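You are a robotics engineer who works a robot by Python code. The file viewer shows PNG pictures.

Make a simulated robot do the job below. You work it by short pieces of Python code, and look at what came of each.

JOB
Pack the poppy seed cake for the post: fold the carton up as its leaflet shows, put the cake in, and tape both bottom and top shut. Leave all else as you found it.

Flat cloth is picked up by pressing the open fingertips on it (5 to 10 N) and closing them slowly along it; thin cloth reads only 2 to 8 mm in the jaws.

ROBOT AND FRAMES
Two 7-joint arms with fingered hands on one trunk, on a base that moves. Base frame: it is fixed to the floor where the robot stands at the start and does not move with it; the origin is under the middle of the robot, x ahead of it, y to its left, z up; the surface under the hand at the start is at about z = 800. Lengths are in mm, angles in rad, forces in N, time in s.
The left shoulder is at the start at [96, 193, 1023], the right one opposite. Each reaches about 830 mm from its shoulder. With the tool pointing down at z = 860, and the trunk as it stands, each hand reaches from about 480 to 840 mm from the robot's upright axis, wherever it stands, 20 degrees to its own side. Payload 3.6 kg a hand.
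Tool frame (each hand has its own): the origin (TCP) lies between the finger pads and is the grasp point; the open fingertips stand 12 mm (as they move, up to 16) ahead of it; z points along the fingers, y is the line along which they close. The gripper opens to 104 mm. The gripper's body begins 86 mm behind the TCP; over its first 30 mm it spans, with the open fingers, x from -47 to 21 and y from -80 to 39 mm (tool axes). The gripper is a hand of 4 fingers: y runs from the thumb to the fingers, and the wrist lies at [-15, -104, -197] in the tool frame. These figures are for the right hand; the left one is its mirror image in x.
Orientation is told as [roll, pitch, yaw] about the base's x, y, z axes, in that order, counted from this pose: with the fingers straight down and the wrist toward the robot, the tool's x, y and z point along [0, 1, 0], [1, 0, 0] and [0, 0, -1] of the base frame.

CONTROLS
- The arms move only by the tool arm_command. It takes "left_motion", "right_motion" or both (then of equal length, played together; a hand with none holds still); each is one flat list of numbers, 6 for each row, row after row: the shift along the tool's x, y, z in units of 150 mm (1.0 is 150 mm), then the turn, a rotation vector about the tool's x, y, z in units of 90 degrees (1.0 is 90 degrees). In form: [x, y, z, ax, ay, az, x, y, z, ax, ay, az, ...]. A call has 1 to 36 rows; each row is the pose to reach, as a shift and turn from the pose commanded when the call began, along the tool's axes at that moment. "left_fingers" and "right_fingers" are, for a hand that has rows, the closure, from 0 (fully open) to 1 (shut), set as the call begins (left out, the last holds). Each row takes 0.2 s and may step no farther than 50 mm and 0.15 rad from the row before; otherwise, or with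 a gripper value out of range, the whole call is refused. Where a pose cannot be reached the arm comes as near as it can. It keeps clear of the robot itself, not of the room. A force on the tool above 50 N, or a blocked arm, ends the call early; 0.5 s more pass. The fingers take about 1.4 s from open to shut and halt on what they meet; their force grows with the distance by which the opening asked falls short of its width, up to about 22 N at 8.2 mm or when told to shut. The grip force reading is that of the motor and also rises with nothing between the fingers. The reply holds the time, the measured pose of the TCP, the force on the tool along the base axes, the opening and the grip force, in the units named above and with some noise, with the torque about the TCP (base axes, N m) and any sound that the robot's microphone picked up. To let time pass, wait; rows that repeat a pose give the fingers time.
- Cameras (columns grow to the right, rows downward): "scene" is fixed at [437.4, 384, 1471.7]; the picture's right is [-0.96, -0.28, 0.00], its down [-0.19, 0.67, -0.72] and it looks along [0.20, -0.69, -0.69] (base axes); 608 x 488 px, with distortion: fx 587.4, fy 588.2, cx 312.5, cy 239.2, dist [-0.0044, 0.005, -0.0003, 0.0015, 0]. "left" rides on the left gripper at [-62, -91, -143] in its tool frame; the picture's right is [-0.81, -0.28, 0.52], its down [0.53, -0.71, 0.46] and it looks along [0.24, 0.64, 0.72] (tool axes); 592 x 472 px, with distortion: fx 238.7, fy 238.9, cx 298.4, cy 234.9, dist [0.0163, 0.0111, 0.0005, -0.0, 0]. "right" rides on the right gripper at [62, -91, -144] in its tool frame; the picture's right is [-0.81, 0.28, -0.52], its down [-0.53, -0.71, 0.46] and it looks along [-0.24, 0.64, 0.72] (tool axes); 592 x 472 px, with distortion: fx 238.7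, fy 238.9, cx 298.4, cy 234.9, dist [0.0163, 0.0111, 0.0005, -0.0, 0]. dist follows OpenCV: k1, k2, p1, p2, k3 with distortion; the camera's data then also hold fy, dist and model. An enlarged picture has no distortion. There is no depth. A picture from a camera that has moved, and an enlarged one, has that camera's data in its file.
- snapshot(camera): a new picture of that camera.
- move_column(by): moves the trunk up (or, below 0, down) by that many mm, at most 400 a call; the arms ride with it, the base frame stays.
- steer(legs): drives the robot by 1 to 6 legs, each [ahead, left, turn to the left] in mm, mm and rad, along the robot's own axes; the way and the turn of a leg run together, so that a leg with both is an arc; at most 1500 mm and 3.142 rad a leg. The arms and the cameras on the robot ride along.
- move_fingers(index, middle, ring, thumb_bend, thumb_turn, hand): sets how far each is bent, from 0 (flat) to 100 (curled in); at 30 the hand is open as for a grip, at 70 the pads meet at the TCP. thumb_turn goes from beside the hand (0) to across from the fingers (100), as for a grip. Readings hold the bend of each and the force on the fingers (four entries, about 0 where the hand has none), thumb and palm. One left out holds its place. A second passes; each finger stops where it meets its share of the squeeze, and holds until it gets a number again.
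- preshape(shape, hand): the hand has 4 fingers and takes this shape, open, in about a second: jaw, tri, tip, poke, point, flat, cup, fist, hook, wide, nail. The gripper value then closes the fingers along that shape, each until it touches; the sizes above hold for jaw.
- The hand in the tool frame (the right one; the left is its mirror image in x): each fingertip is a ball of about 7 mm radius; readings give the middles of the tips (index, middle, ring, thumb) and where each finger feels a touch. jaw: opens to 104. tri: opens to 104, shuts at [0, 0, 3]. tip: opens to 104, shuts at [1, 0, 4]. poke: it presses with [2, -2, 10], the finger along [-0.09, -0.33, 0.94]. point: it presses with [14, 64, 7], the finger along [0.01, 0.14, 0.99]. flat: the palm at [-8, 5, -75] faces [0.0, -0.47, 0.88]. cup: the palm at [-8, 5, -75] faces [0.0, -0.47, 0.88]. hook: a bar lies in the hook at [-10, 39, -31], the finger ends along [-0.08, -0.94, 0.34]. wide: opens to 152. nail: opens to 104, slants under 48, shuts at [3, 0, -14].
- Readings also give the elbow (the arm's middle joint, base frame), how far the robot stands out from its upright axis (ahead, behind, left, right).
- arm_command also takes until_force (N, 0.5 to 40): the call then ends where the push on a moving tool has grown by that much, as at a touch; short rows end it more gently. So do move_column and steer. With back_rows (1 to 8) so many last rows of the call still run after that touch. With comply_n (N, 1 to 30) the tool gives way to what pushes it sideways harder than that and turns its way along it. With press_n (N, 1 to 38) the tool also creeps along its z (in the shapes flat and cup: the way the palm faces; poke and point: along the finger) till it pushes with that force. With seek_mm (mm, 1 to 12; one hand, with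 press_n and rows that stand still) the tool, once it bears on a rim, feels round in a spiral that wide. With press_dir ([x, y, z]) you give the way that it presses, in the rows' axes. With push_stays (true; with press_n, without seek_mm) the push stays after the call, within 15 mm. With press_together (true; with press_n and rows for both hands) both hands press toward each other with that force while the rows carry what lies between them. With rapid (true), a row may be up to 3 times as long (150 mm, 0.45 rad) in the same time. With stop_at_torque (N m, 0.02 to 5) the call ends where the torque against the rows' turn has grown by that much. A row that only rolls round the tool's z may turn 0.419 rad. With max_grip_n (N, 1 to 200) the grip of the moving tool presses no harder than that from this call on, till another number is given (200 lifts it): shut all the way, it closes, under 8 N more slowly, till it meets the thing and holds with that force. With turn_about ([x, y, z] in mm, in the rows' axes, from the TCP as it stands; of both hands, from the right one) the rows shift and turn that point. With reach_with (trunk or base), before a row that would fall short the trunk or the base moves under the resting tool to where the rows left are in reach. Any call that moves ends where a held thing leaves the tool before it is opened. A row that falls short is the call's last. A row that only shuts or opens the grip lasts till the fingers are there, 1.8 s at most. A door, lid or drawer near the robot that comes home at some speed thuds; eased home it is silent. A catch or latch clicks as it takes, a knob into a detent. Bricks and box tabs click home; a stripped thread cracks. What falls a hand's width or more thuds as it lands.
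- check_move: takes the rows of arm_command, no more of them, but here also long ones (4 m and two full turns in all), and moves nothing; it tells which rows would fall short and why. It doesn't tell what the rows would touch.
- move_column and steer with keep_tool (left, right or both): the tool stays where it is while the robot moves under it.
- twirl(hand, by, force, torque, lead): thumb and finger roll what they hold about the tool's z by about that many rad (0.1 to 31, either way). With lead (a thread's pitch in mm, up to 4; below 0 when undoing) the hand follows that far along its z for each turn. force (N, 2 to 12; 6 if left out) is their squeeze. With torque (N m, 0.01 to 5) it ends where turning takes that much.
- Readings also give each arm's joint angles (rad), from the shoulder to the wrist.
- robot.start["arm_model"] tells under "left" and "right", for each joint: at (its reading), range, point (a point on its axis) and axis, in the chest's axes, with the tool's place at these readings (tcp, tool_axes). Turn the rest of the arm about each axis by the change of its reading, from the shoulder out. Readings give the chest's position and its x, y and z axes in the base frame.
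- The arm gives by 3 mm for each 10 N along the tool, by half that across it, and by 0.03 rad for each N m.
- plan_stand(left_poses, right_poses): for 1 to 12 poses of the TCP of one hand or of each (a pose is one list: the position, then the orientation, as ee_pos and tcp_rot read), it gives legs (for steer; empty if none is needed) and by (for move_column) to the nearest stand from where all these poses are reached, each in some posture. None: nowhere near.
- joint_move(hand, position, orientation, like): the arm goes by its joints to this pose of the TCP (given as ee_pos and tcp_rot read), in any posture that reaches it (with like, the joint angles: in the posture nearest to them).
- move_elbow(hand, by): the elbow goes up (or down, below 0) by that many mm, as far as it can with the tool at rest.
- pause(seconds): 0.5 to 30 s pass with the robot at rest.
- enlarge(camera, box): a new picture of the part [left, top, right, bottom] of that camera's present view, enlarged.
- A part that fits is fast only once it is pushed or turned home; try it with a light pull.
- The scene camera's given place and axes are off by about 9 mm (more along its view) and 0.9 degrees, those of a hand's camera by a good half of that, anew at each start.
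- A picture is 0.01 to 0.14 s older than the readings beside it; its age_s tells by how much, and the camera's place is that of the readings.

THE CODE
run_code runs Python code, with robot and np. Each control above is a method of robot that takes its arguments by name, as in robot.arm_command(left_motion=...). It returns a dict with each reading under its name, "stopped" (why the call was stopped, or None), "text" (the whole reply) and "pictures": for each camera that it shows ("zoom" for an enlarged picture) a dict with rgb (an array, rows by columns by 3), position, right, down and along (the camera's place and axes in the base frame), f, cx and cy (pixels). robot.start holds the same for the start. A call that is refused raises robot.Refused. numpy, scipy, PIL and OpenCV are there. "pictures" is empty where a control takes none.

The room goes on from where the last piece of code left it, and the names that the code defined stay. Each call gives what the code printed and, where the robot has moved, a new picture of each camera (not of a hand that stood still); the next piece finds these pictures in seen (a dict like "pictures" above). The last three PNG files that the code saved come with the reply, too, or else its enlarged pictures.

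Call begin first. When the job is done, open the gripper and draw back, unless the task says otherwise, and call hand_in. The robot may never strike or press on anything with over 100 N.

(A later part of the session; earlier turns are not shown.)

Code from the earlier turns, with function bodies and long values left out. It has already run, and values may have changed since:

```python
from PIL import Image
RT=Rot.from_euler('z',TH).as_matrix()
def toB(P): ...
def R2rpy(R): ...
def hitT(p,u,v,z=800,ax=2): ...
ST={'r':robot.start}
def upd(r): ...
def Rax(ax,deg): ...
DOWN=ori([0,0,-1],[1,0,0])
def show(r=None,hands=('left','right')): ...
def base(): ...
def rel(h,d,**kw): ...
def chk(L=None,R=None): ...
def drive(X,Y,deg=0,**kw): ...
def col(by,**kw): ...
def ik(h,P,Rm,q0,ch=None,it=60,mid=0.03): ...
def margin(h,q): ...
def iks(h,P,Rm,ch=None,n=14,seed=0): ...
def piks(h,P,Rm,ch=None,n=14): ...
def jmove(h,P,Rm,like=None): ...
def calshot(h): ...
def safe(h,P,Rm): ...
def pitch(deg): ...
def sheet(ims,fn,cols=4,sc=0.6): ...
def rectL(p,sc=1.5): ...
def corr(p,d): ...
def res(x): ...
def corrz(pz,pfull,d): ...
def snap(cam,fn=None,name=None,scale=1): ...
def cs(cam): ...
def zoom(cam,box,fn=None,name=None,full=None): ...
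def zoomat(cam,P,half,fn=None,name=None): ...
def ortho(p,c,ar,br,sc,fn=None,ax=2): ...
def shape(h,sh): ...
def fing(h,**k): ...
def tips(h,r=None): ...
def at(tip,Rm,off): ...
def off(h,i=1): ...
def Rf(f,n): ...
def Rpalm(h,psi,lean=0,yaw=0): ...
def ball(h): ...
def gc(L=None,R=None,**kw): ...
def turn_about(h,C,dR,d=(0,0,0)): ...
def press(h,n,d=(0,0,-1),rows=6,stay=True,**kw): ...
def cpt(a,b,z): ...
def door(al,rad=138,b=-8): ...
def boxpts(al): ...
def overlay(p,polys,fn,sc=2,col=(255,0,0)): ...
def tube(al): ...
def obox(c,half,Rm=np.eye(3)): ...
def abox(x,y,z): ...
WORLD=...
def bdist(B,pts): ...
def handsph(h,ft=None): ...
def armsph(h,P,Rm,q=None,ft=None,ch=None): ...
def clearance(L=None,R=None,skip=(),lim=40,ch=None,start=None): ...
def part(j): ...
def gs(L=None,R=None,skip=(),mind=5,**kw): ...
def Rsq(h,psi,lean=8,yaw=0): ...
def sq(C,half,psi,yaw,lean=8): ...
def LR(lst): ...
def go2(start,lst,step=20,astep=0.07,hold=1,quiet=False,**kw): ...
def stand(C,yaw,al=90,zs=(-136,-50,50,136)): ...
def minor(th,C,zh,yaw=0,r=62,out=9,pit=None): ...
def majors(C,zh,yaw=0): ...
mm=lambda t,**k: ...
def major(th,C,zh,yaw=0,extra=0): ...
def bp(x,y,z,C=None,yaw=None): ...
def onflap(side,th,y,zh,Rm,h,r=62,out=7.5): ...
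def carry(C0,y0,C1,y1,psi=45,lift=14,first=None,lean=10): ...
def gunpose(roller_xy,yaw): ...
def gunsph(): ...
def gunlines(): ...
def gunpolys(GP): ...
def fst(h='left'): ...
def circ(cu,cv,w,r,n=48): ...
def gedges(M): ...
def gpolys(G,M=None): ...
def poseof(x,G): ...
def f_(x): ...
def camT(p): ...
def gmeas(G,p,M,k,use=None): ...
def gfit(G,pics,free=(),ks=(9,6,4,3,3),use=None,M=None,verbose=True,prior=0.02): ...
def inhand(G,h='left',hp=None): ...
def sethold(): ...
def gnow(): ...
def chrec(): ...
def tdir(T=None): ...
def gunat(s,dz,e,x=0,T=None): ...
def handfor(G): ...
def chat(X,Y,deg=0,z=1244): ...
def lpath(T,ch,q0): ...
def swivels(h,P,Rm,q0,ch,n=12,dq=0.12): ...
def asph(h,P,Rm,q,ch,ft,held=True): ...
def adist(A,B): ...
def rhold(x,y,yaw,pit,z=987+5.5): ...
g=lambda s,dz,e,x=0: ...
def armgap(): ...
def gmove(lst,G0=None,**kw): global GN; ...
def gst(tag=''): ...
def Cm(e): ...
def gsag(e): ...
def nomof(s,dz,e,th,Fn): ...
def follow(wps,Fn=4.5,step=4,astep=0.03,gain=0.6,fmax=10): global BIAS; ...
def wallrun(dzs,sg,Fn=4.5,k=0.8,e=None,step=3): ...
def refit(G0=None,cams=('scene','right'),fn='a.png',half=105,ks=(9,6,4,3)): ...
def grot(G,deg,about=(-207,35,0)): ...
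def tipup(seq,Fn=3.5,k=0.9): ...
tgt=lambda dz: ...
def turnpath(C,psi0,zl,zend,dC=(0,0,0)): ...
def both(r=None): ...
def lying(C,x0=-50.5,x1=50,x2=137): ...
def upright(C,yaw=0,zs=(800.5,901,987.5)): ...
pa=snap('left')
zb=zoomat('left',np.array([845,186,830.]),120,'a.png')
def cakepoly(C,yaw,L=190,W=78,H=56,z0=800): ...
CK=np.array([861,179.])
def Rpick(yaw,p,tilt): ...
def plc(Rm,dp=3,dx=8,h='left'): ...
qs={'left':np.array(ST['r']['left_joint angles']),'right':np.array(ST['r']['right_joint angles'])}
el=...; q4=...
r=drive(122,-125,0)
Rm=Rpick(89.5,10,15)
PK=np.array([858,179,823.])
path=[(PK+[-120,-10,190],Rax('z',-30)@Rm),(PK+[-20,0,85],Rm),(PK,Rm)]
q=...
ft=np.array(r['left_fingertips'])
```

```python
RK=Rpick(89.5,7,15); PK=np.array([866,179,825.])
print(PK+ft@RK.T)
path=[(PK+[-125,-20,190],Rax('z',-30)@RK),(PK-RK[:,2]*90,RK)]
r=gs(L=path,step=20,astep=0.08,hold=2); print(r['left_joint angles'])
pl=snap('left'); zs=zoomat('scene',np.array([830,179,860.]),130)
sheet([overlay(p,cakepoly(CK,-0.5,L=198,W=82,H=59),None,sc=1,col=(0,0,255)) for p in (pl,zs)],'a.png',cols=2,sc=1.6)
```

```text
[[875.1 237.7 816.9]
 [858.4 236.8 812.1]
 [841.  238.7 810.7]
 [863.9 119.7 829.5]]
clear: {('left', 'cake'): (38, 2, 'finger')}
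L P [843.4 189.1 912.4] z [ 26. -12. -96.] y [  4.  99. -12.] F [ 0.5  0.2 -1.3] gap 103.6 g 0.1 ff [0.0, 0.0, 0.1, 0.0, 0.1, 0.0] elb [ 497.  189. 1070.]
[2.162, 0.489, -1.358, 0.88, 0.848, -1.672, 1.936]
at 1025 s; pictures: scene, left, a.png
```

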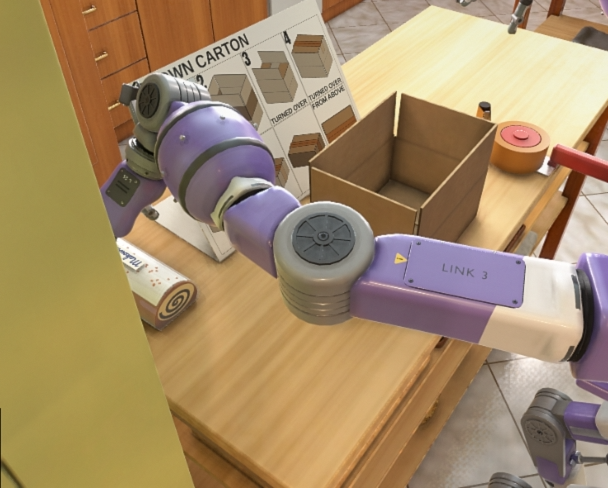

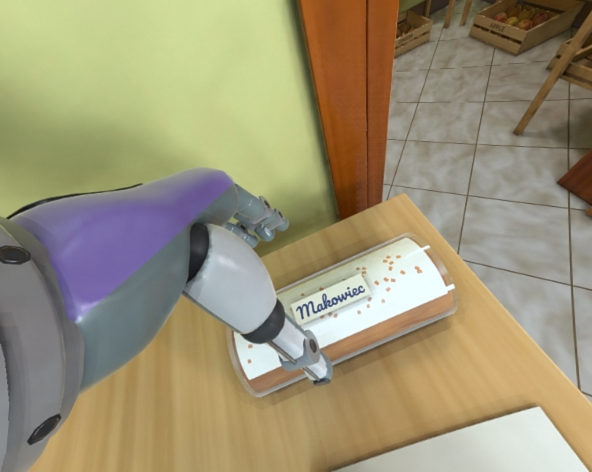

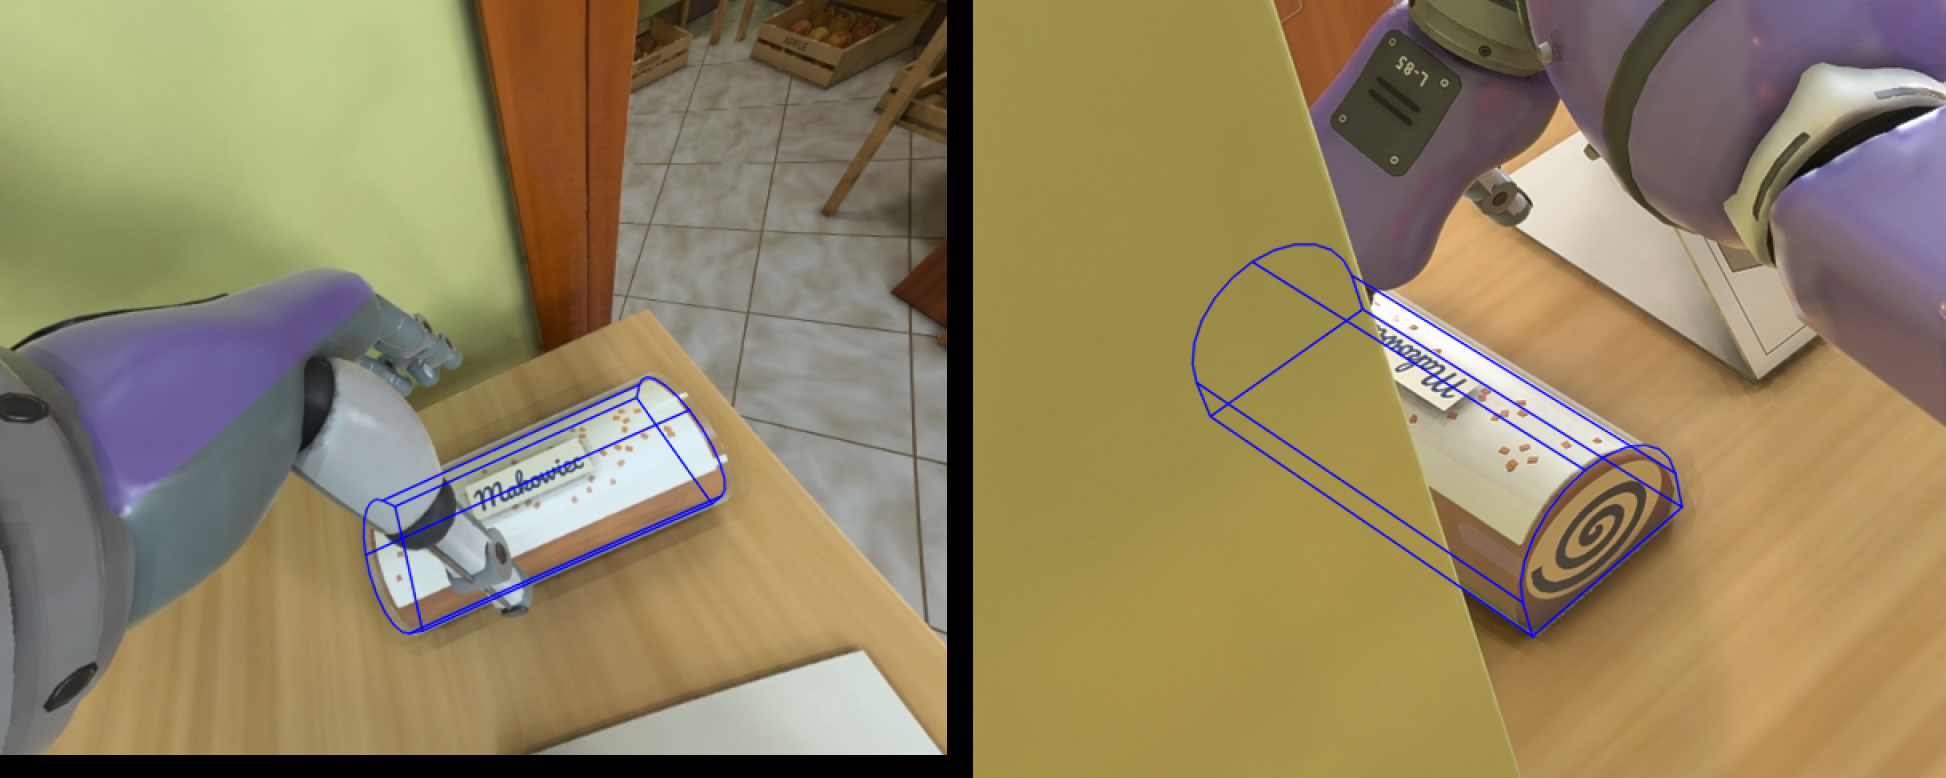

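```python
r=gc(L=[(PK+[-16,0,60],RK)],step=10,quiet=True)
r=gc(L=[(PK,RK)],step=4,hold=2,until_force=4); fst(); print(tips('left'))
pl=snap('left','a.png',scale=2)
```

```text
L P [850.8 179.4 877.4] z [ 26. -12. -96.] y [  4.  99. -11.] F [0.3 0.  1.1] gap 103.6 g 0.1 ff [0.0, 0.4, 0.5, 0.0, 0.0, 0.0] elb [ 504.  175. 1054.]
STOPPED: stopped in row 4 (left hand): the force on the tool changed by as much as was asked; the commanded pose now lies on the row's line, as far along as the tool got
  off target left 54.6 mm 0.1 deg
left bend [30.0, 30.0, 30.0, 30.0, 97.0] ff [0.0, 0.4, 0.5, 0.0, 0.0, 0.0] F [0.3, -0.1, 1.1] M [0.04, -0.02, -0.03] t 1027.9
   tips [[-6.2, 59.6, 2.9], [11.2, 58.6, 3.4], [27.1, 58.6, -0.1], [0.4, -59.5, 2.4]] [('left_touch', [None, [16.4, 61.9, 12.2], [30.5, 63.9, 7.3], None])]
[[859.8 238.2 869.4]
 [843.1 237.3 864.6]
 [826.9 237.8 863.8]
 [848.7 120.1 881.8]]
at 1028 s; pictures: scene, left, a.png
```

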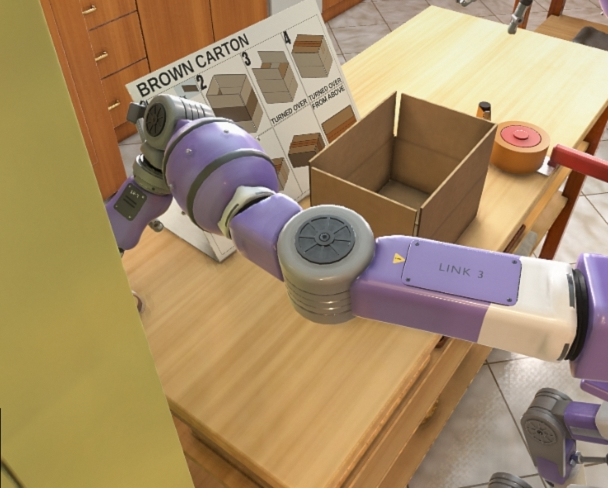

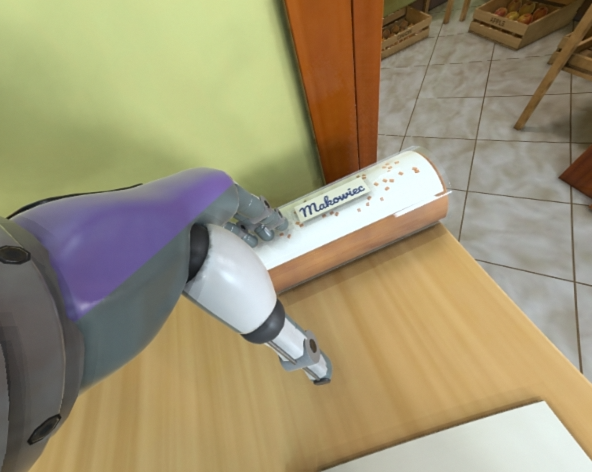

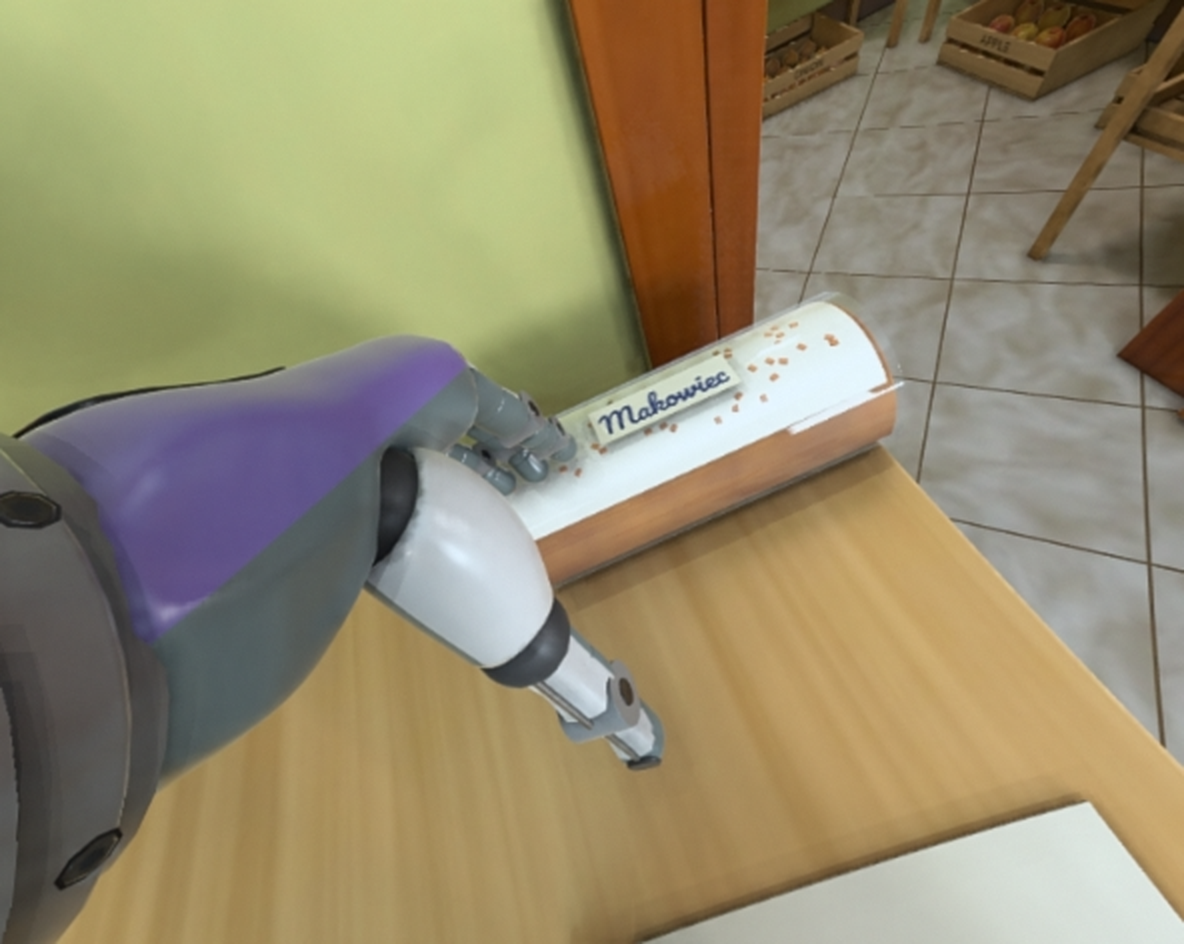

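```python
r=rel('left',[-8,0,50],step=8,hold=2)
pl=snap('left'); zl=zoomat('left',np.array([890,230,830.]),140)
print('corner',hitT(pl,403,193,800))
sheet([overlay(p,cakepoly(CK,-0.5,L=198,W=82,H=59),None,sc=1,col=(0,0,255)) for p in (pl,zl)],'a.png',cols=2,sc=1.6)
ortho(pl,(880,220,800),(-170,170),(-130,130),3,'b.png') if False else None
```

```text
L P [843.2 179.4 926.1] z [ 26. -12. -96.] y [  4.  99. -12.] F [ 0.4 -0.3  0.3] gap 103.6 g 0.0 ff [0.0, 0.1, 0.0, 0.0, 0.0, 0.0] elb [ 501.  182. 1074.]
corner [1017.2  284.2  800. ]
at 1030 s; pictures: scene, left, a.png
```

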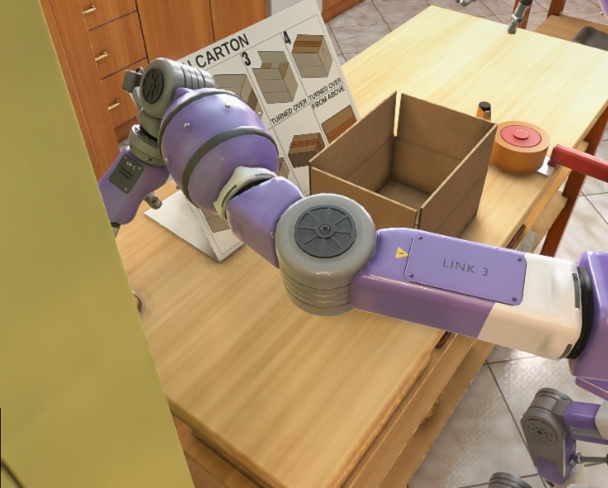

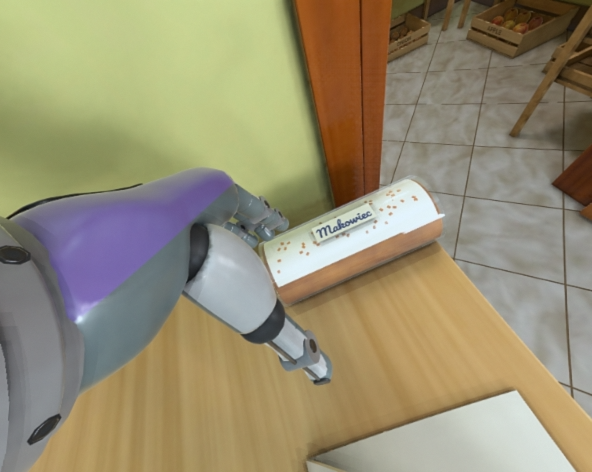

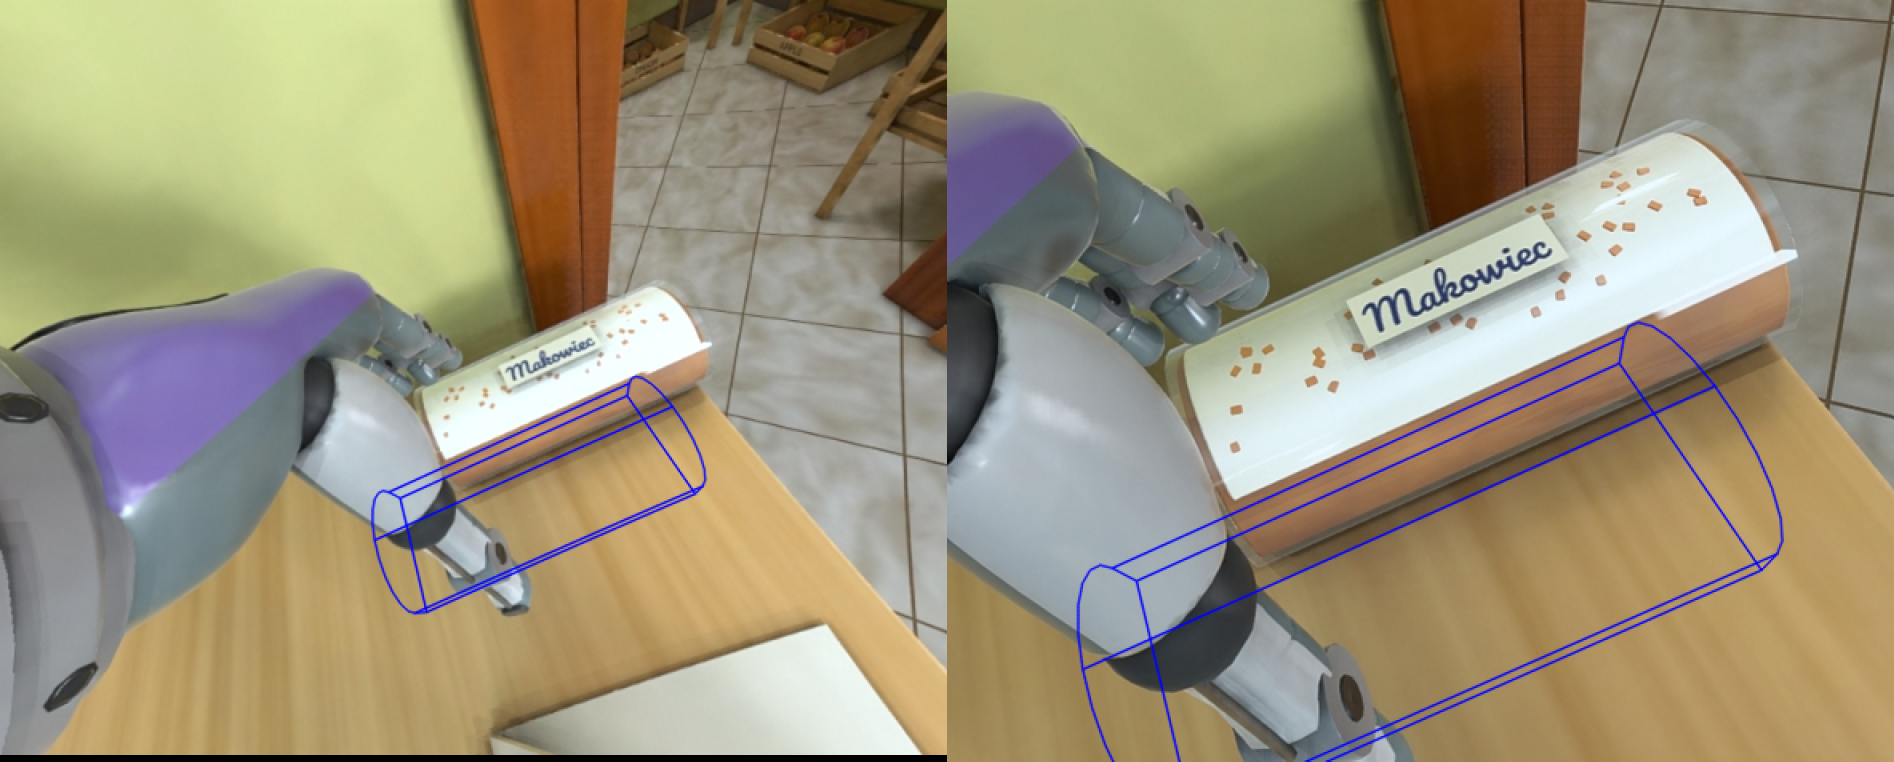

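```python
L4=np.array([hitT(zl,u/1.6,v/1.6,860) for u,v in ((400,302),(420,345),(594,214),(620,257))]); print(L4)
CK2=L4.mean(0)[:2]; dv=(L4[2]+L4[3]-L4[0]-L4[1]); yk=np.degrees(np.arctan2(dv[1],dv[0])); print(CK2,yk)
print('bottom edge',hitT(zl,(1260-947)/1.6,563/1.6,801),hitT(zl,(1780-947)/1.6,328/1.6,801))
print('table edge',hitT(pl,440,245,800),hitT(pl,592,415,800), hitT(pa,310,410,800), hitT(pa,330,470,800))
sheet([overlay(p,cakepoly(CK2,yk,L=198,W=82,H=59)+[[[700,286,800],[1017,286,800],[1017,0,800]]],None,sc=1,col=(0,0,255)) for p in (pl,zl)],'a.png',cols=2,sc=1.6)
r=upd(robot.pause(seconds=2)); zl2=zoomat('left',np.array([890,230,830.]),140); print(np.abs(zl2['rgb'].astype(float)-zl['rgb']).mean())
```

```text
[[877.6 255.2 860. ]
 [877.2 236.9 860. ]
 [948.4 254.3 860. ]
 [947.  235.3 860. ]]
[912.6 245.4] -1.039945584060925
bottom edge [809.4 206.5 801. ] [1015.   205.2  801. ]
table edge [1009.3  196.   800. ] [1010.    29.6  800. ] [610.9 294.8 800. ] [552.3 291.4 800. ]
8.528234773639186
at 1032 s; pictures: scene, a.png
```

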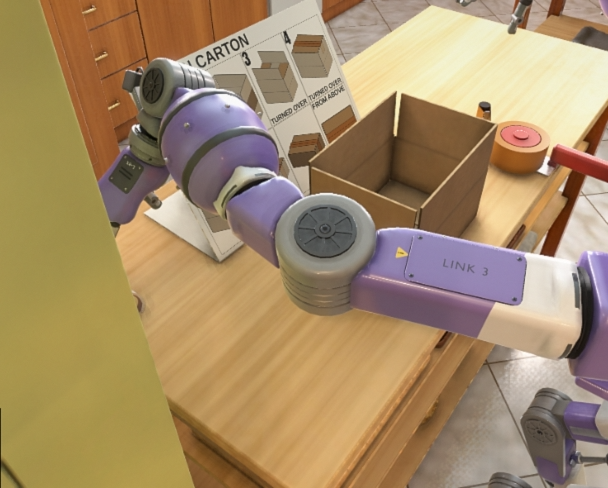

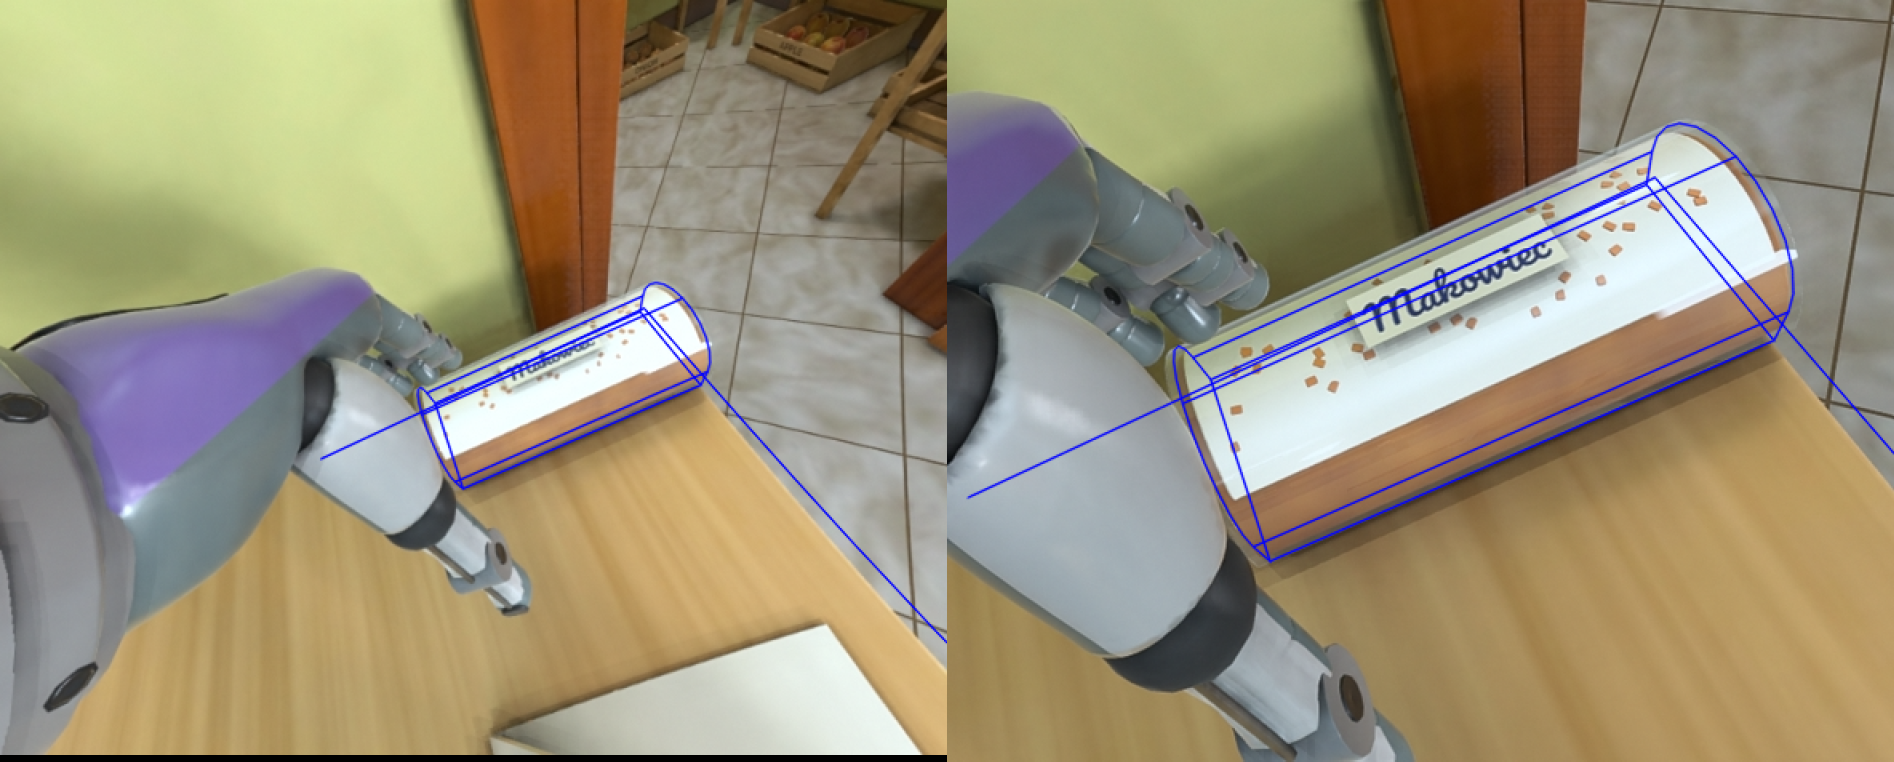

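```python
CK=np.array([912,246.]); WORLD['cake']=obox(np.array([912,246,830.]),np.array([101,43,31.]))
RK=Rpick(89,7,15); PK=np.array([915,246,826.])
for b in [(130,-70,-15),(130,-70,-25),(130,0,-25),(130,-120,-25),(140,-40,-20)]:
    ch=chat(*b,z=1071); q=np.array(ST['r']['left_joint angles']); o=[]
    pl_=plc(RK,6)
    for pp in [(PK+[-20,0,90],RK),(PK,RK),(PK+[-40,-40,50],RK),(PK+[-190,-100,220],Rax('z',-30)@RK),(pl_[0]+[0,0,220],pl_[1]),pl_]:
        q,e,pts=ik('left',*pp,q,ch); o.append('%.0f/%.2f/%.2f %s'%(e,margin('left',q),q[3],np.round(pts[3]).astype(int)))
    print(b,o)
# wall: door frame / wall boundary seen in two pictures
Image.fromarray(np.hstack([pa['rgb'],pl['rgb']])).resize((1776,708)).save('a.png')
```

```text
(130, -70, -15) ['0/0.34/0.88 [ 547  230 1064]', '0/0.53/0.67 [ 558  199 1022]', '0/0.30/1.10 [ 541  241 1045]', '0/0.03/1.87 [ 472  322 1116]', '0/0.34/1.98 [ 548  191 1153]', '0/0.32/2.19 [ 553  208 1017]']
(130, -70, -25) ['0/0.30/1.07 [ 551  243 1059]', '0/0.50/0.92 [ 561  223 1023]', '0/0.28/1.27 [ 545  251 1045]', '1/0.00/1.96 [ 475  318 1104]', '0/0.27/2.11 [ 570  185 1141]', '0/0.18/2.33 [ 569  207 1019]']
(130, 0, -25) ['0/0.23/1.13 [ 567  288 1066]', '0/0.41/0.99 [ 574  268 1024]', '0/0.23/1.29 [ 566  288 1052]', '0/0.00/1.97 [ 508  353 1133]', '0/0.30/1.96 [ 584  190 1159]', '0/0.34/2.17 [ 595  203 1022]']
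(130, -120, -25) ['0/0.37/0.98 [ 544  204 1058]', '0/0.57/0.81 [ 556  181 1022]', '0/0.34/1.22 [ 532  218 1041]', '1/0.00/1.92 [ 456  284 1082]', '0/0.24/2.18 [ 552  179 1125]', '0/0.10/2.41 [ 537  209 1021]']
(140, -40, -20) ['0/0.27/1.10 [ 559  270 1065]', '0/0.45/0.95 [ 568  249 1023]', '0/0.25/1.27 [ 557  273 1050]', '0/0.00/1.96 [ 494  340 1121]', '0/0.31/2.01 [ 575  190 1157]', '0/0.29/2.23 [ 585  205 1020]']
at 1032 s; pictures: a.png
```

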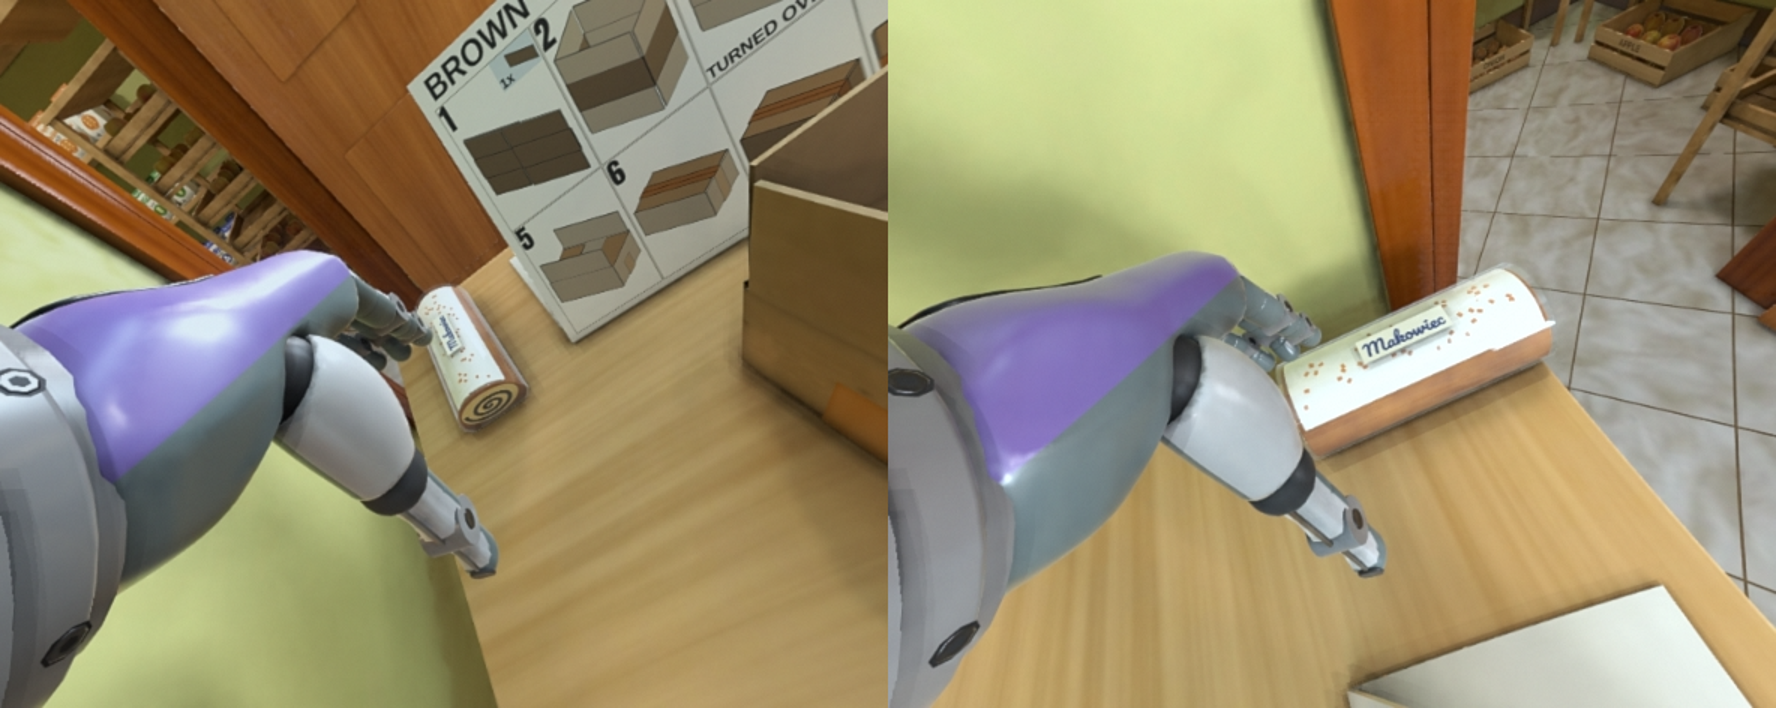

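```python
ps=snap('scene'); 
t=np.linspace(0,2*np.pi,40); circs=[np.stack([124.4+R_*np.cos(t),-122.7+R_*np.sin(t),z+0*t],1) for R_,z in ((260,60),(300,60))]
zb=zoom('scene',[430,330,608,488]) if False else zoomat('scene',np.array([330,-122,200.]),330)
overlay(zb,circs+[[[430,290,0],[430,-900,0]],[[430,290,800],[430,-900,800]]],'a.png',sc=2,col=(0,0,255));
print(robot.plan_stand(left_poses=[list(toB(PK))+list(R2rpy(RT@RK))])['text'])
```

```text
Traceback (most recent call last):
  File "code199", line 3, in <module>
    zb=zoom('scene',[430,330,608,488]) if False else zoomat('scene',np.array([330,-122,200.]),330)
                                                     ~~~~~~^^^^^^^^^^^^^^^^^^^^^^^^^^^^^^^^^^^^^^^
  File "code17", line 20, in zoomat
    return zoom(cam,[u-hw,v-hh,u+hw,v+hh],fn,name,p)
  File "code17", line 13, in zoom
    p=corrz(robot.enlarge(camera=cam,box=[int(b) for b in box])['pictures']['zoom'],full['raw'],DC[cam])
            ~~~~~~~~~~~~~^^^^^^^^^^^^^^^^^^^^^^^^^^^^^^^^^^^^^^
Refused: -52 is not a number from 0 to 608
at 1032 s; pictures: none, as the robot has not moved
```

```python
zb=zoom('scene',[408,327,608,488],None,None,ps)
overlay(zb,circs+[[[430,290,0],[430,-900,0]],[[430,290,800],[430,-900,800]]],'a.png',sc=2,col=(0,0,255));
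print(robot.plan_stand(left_poses=[[float(x) for x in list(toB(PK))+list(R2rpy(RT@RK))]])['text'])
```

```text
legs: [[0.0, 150.0, 0.0], [0.0, 0.0, -0.524]]
by: -100.0
at 1032 s; pictures: scene, a.png
```

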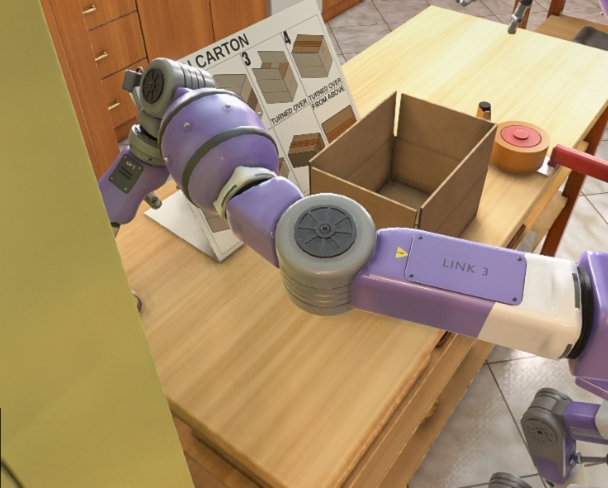

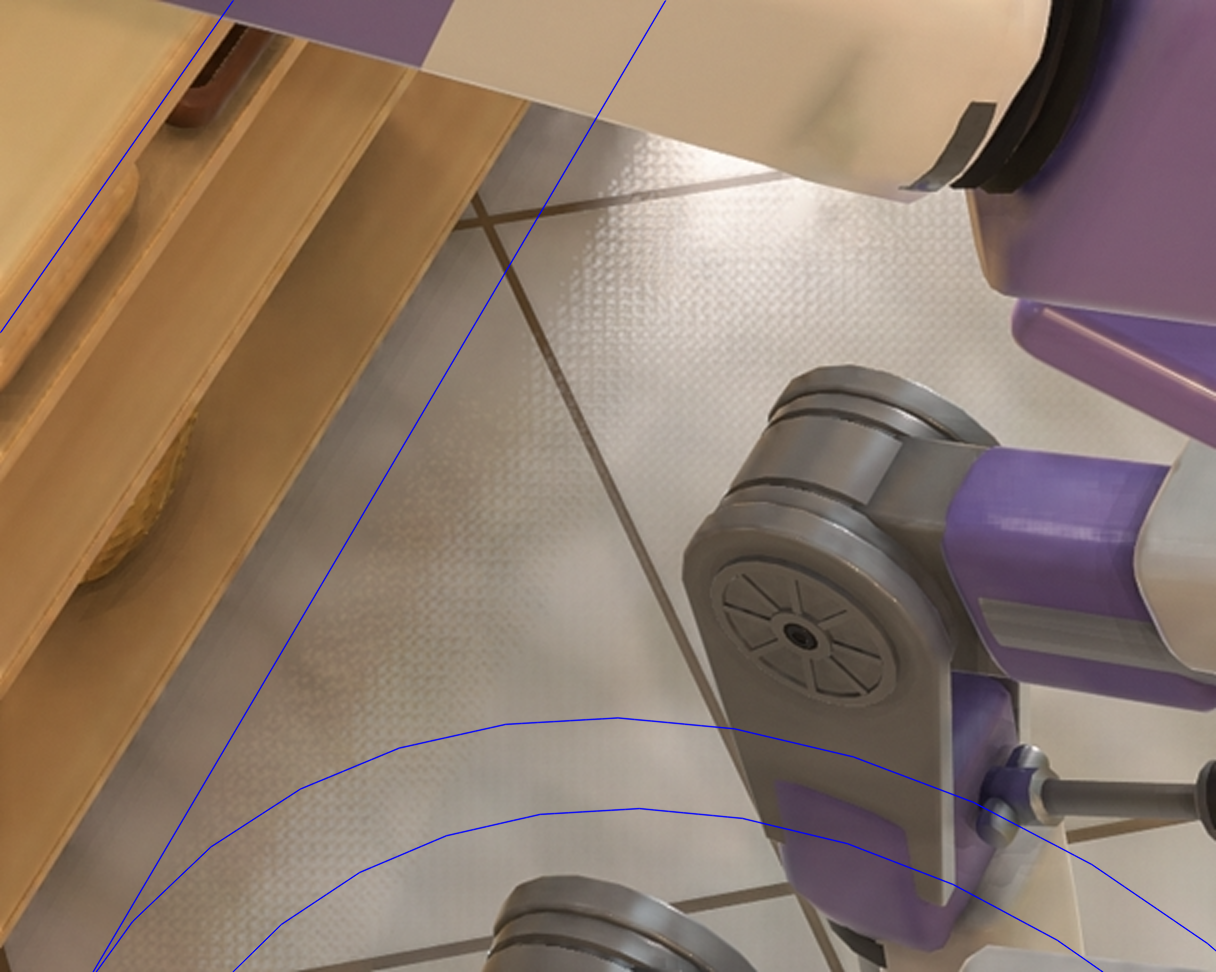

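```python
for y in (-160,-190,-220): print('right knee front',y,hitT(zb,683/2,570/2,y,ax=1),'hub',hitT(zb,801/2,636/2,y,ax=1))
for y in (-60,-30,0,30): print('left knee top',y,hitT(zb,500/2,910/2,y,ax=1))
print('shelf edges', [hitT(zb,u/2,v/2,432,ax=0) for u,v in ((300,45),(415,70),(525,105))])
print(robot.start['text'] if 'text' in robot.start else '')
```

```text
right knee front -160 [ 290.9 -160.   486.4] hub [ 253.8 -160.   486.2]
right knee front -190 [ 291.6 -190.   442.6] hub [ 252.9 -190.   442.3]
right knee front -220 [ 292.3 -220.   398.7] hub [ 252.  -220.   398.4]
left knee top -60 [294.2 -60.  427.7]
left knee top -30 [293.2 -30.  482.3]
left knee top 0 [292.2   0.  536.8]
left knee top 30 [291.2  30.  591.3]
shelf edges [array([ 432. , -107.8,  694.7]), array([ 432. , -262.9,  516.9]), array([ 432. , -501.3,  236.3])]
time: 0.0
left_ee_pos: [469.4, 123.8, 957.5]
left_tcp_rot: [-0.001, -0.002, 0.0]
left_force: [0.2, 0.0, -1.4]
left_moment: [0.0, -0.01, -0.02]
left_finger_gap: 103.8
left_gripper_force: 0.0
left_shape: jaw
left_bend: [30.0, 30.0, 30.0, 30.0, 97.0]
left_finger forces: [0.0, 0.1, 0.0, 0.1, 0.0, 0.1]
left_fingertips: [[-6.1, 57.3, 3.3], [11.2, 58.7, 4.4], [28.4, 60.7, 0.5], [0.5, -58.8, 1.5]]
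left_joint angles: [2.046, 0.723, -0.853, 2.281, 1.169, -2.007, 1.25]
left_elbow: [344.8, 385.1, 1001.1]
right_ee_pos: [447.6, -220.2, 1001.0]
right_tcp_rot: [0.001, 0.0, 0.0]
right_force: [-0.5, 0.9, -0.5]
right_moment: [-0.01, -0.01, 0.01]
right_finger_gap: 103.6
right_gripper_force: 0.1
right_shape: jaw
right_bend: [30.0, 30.0, 30.0, 30.0, 97.0]
right_finger forces: [0.1, 0.1, 0.0, 0.0, 0.0, 0.1]
right_fingertips: [[6.6, 58.0, 2.7], [-10.9, 59.0, 4.0], [-28.4, 58.9, 0.0], [0.2, -58.7, 2.7]]
right_joint angles: [1.993, 0.986, -0.576, 2.274, -1.784, 2.009, -2.129]
right_elbow: [283.8, -445.5, 1004.6]
trunk travel left (down, up): [-250.0, 286.0]
robot x, y, heading: [-0.5, -3.4, 0.002]
stands out: [545.0, 292.0, 458.0, 521.0]
chest position: [79.9, 0.7, 1034.9]
chest axes: [[0.8012, 0.0, -0.5984], [0.0, 1.0, 0.0], [0.5984, 0.0, 0.8012]]
at 1032 s; pictures: none, as the robot has not moved
```

```python
r=gs(L=(np.array([815,190,960.]),RK),step=15,quiet=True)
r=drive(120,-85,-22,keep_tool='both'); show(r); print(r['left_joint angles'])
pl=snap('left'); zl=zoomat('left',np.array([900,240,830.]),140)
sheet([overlay(p,cakepoly(CK,-1,L=198,W=82,H=59),None,sc=1,col=(0,0,255)) for p in (pl,zl)],'a.png',cols=2,sc=1.6)
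```

```text
clear: all > 40
base T [115.2 -86.2] heading rel -22.1 chest [ 183.7 -112.3 1083.4] trunk [-301.0, 235.0] out [683.0, 284.0, 590.0, 466.0]
L P [814.9 190.2 960.6] z [ 25. -12. -96.] y [  5.  99. -11.] F [ 0.3 -0.2 -0.3] gap 103.6 g 0.0 ff [0.0, 0.1, 0.0, 0.0, 0.0, 0.1] elb [ 510.  258. 1073.]
R P [ 625.8 -502.8 1050.9] z [ 35.  36. -86.] y [61. 61. 50.] F [-0.  -0.2  0.4] gap 103.8 g 0.1 ff [0.0, 0.0, 0.0, 0.1, 0.0, 0.0] elb [ 284. -558. 1003.]
[2.115, 1.164, -1.218, 1.457, 0.899, -1.951, 2.084]
at 1038 s; pictures: scene, left, a.png
```

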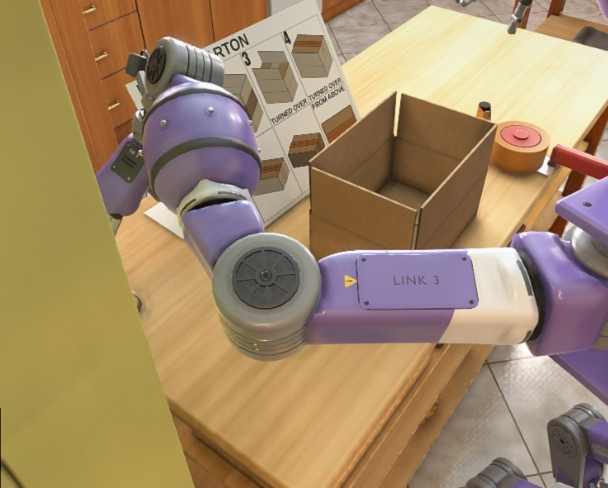

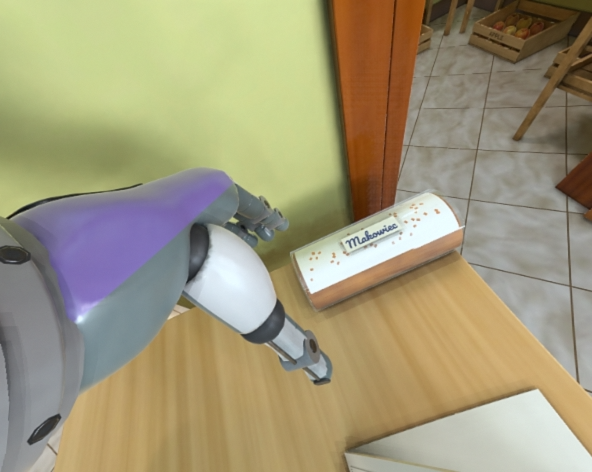

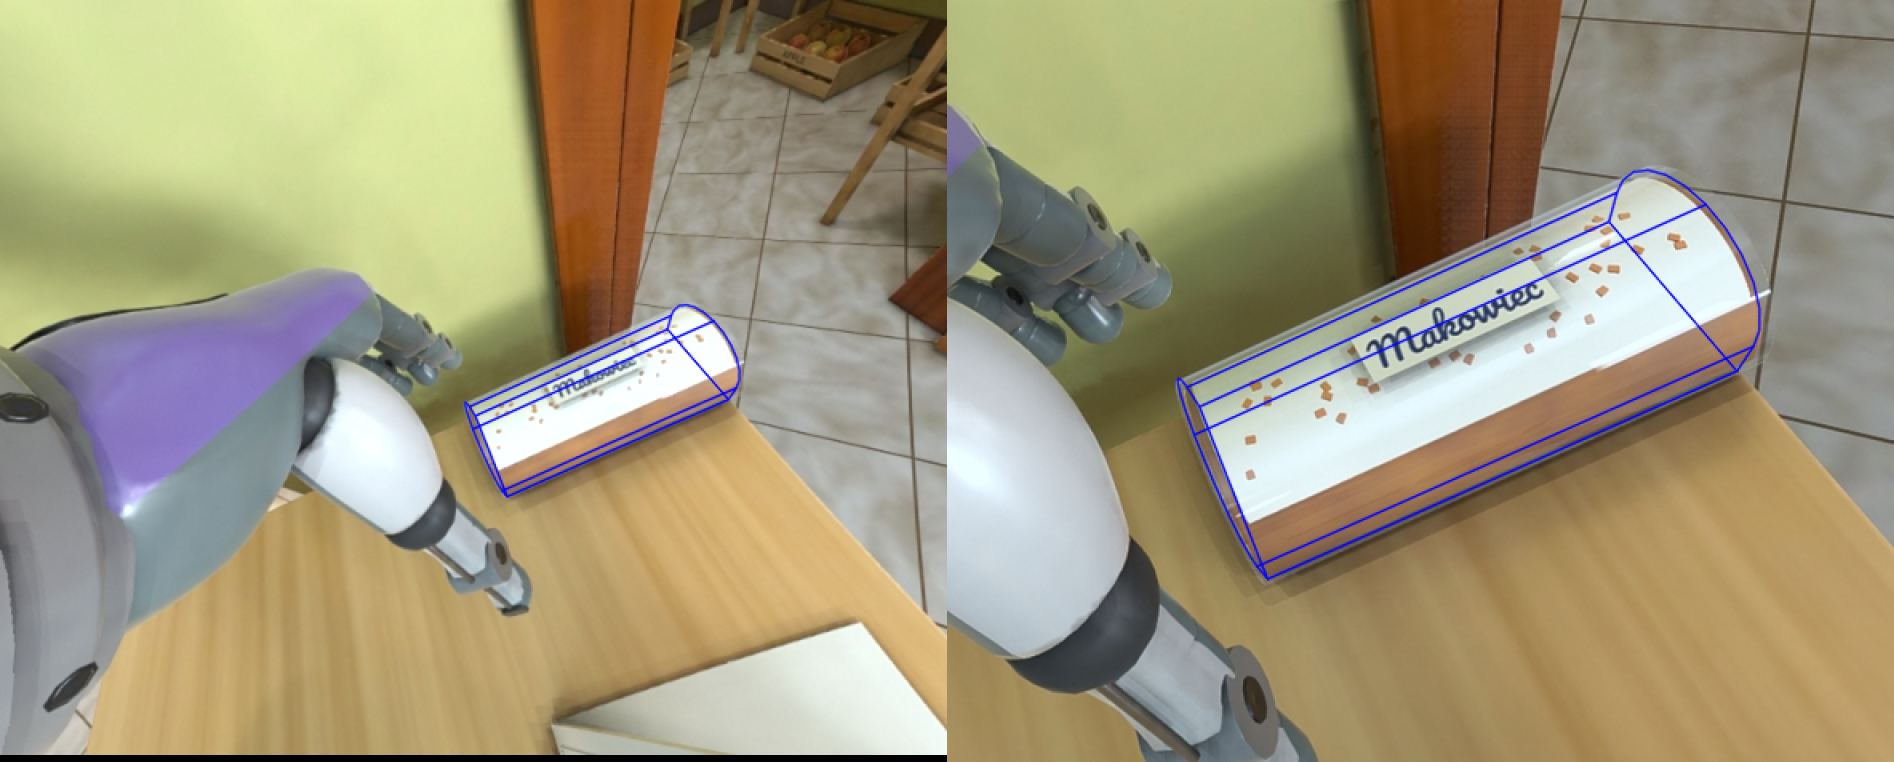

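```python
print('wall foot',hitT(pl,183,306,0),hitT(pl,190,303,0))
path=[(PK+[-28,0,110],RK),(PK+[-16,0,66],RK)]
clearance(L=path+[(PK,RK)],lim=70); chk(L=path+[(PK,RK)])
r=gc(L=path,step=12,hold=2); print(r['left_joint angles'])
pl=snap('left'); overlay(pl,cakepoly(CK,-1,L=198,W=82,H=59),'a.png',sc=2,col=(0,0,255));
```

```text
wall foot [ 78.  755.9   0. ] [119.9 754.1   0. ]
clear: {('left', 'table'): (12, 3, 'finger'), ('left', 'wall'): (37, 3, 'finger'), ('left', 'leaflet'): (63, 3, 'wrist'), ('left', 'cake'): (-5, 3, 'thumb')}
every row is in reach
left fingertips at the last pose, as now bent (base frame): [[973.0, -33.0, 818.0], [958.0, -28.0, 813.0], [942.0, -21.0, 812.0], [922.0, -139.0, 831.0]]
L P [898.8 246.4 893. ] z [ 25. -12. -96.] y [  5.  99. -11.] F [-0.3 -0.3  0.2] gap 103.6 g 0.1 ff [0.1, 0.0, 0.0, 0.0, 0.0, 0.0] elb [ 544.  209. 1056.]
[2.04, 0.969, -1.218, 0.857, 0.78, -1.588, 1.827]
at 1041 s; pictures: scene, left, a.png
```

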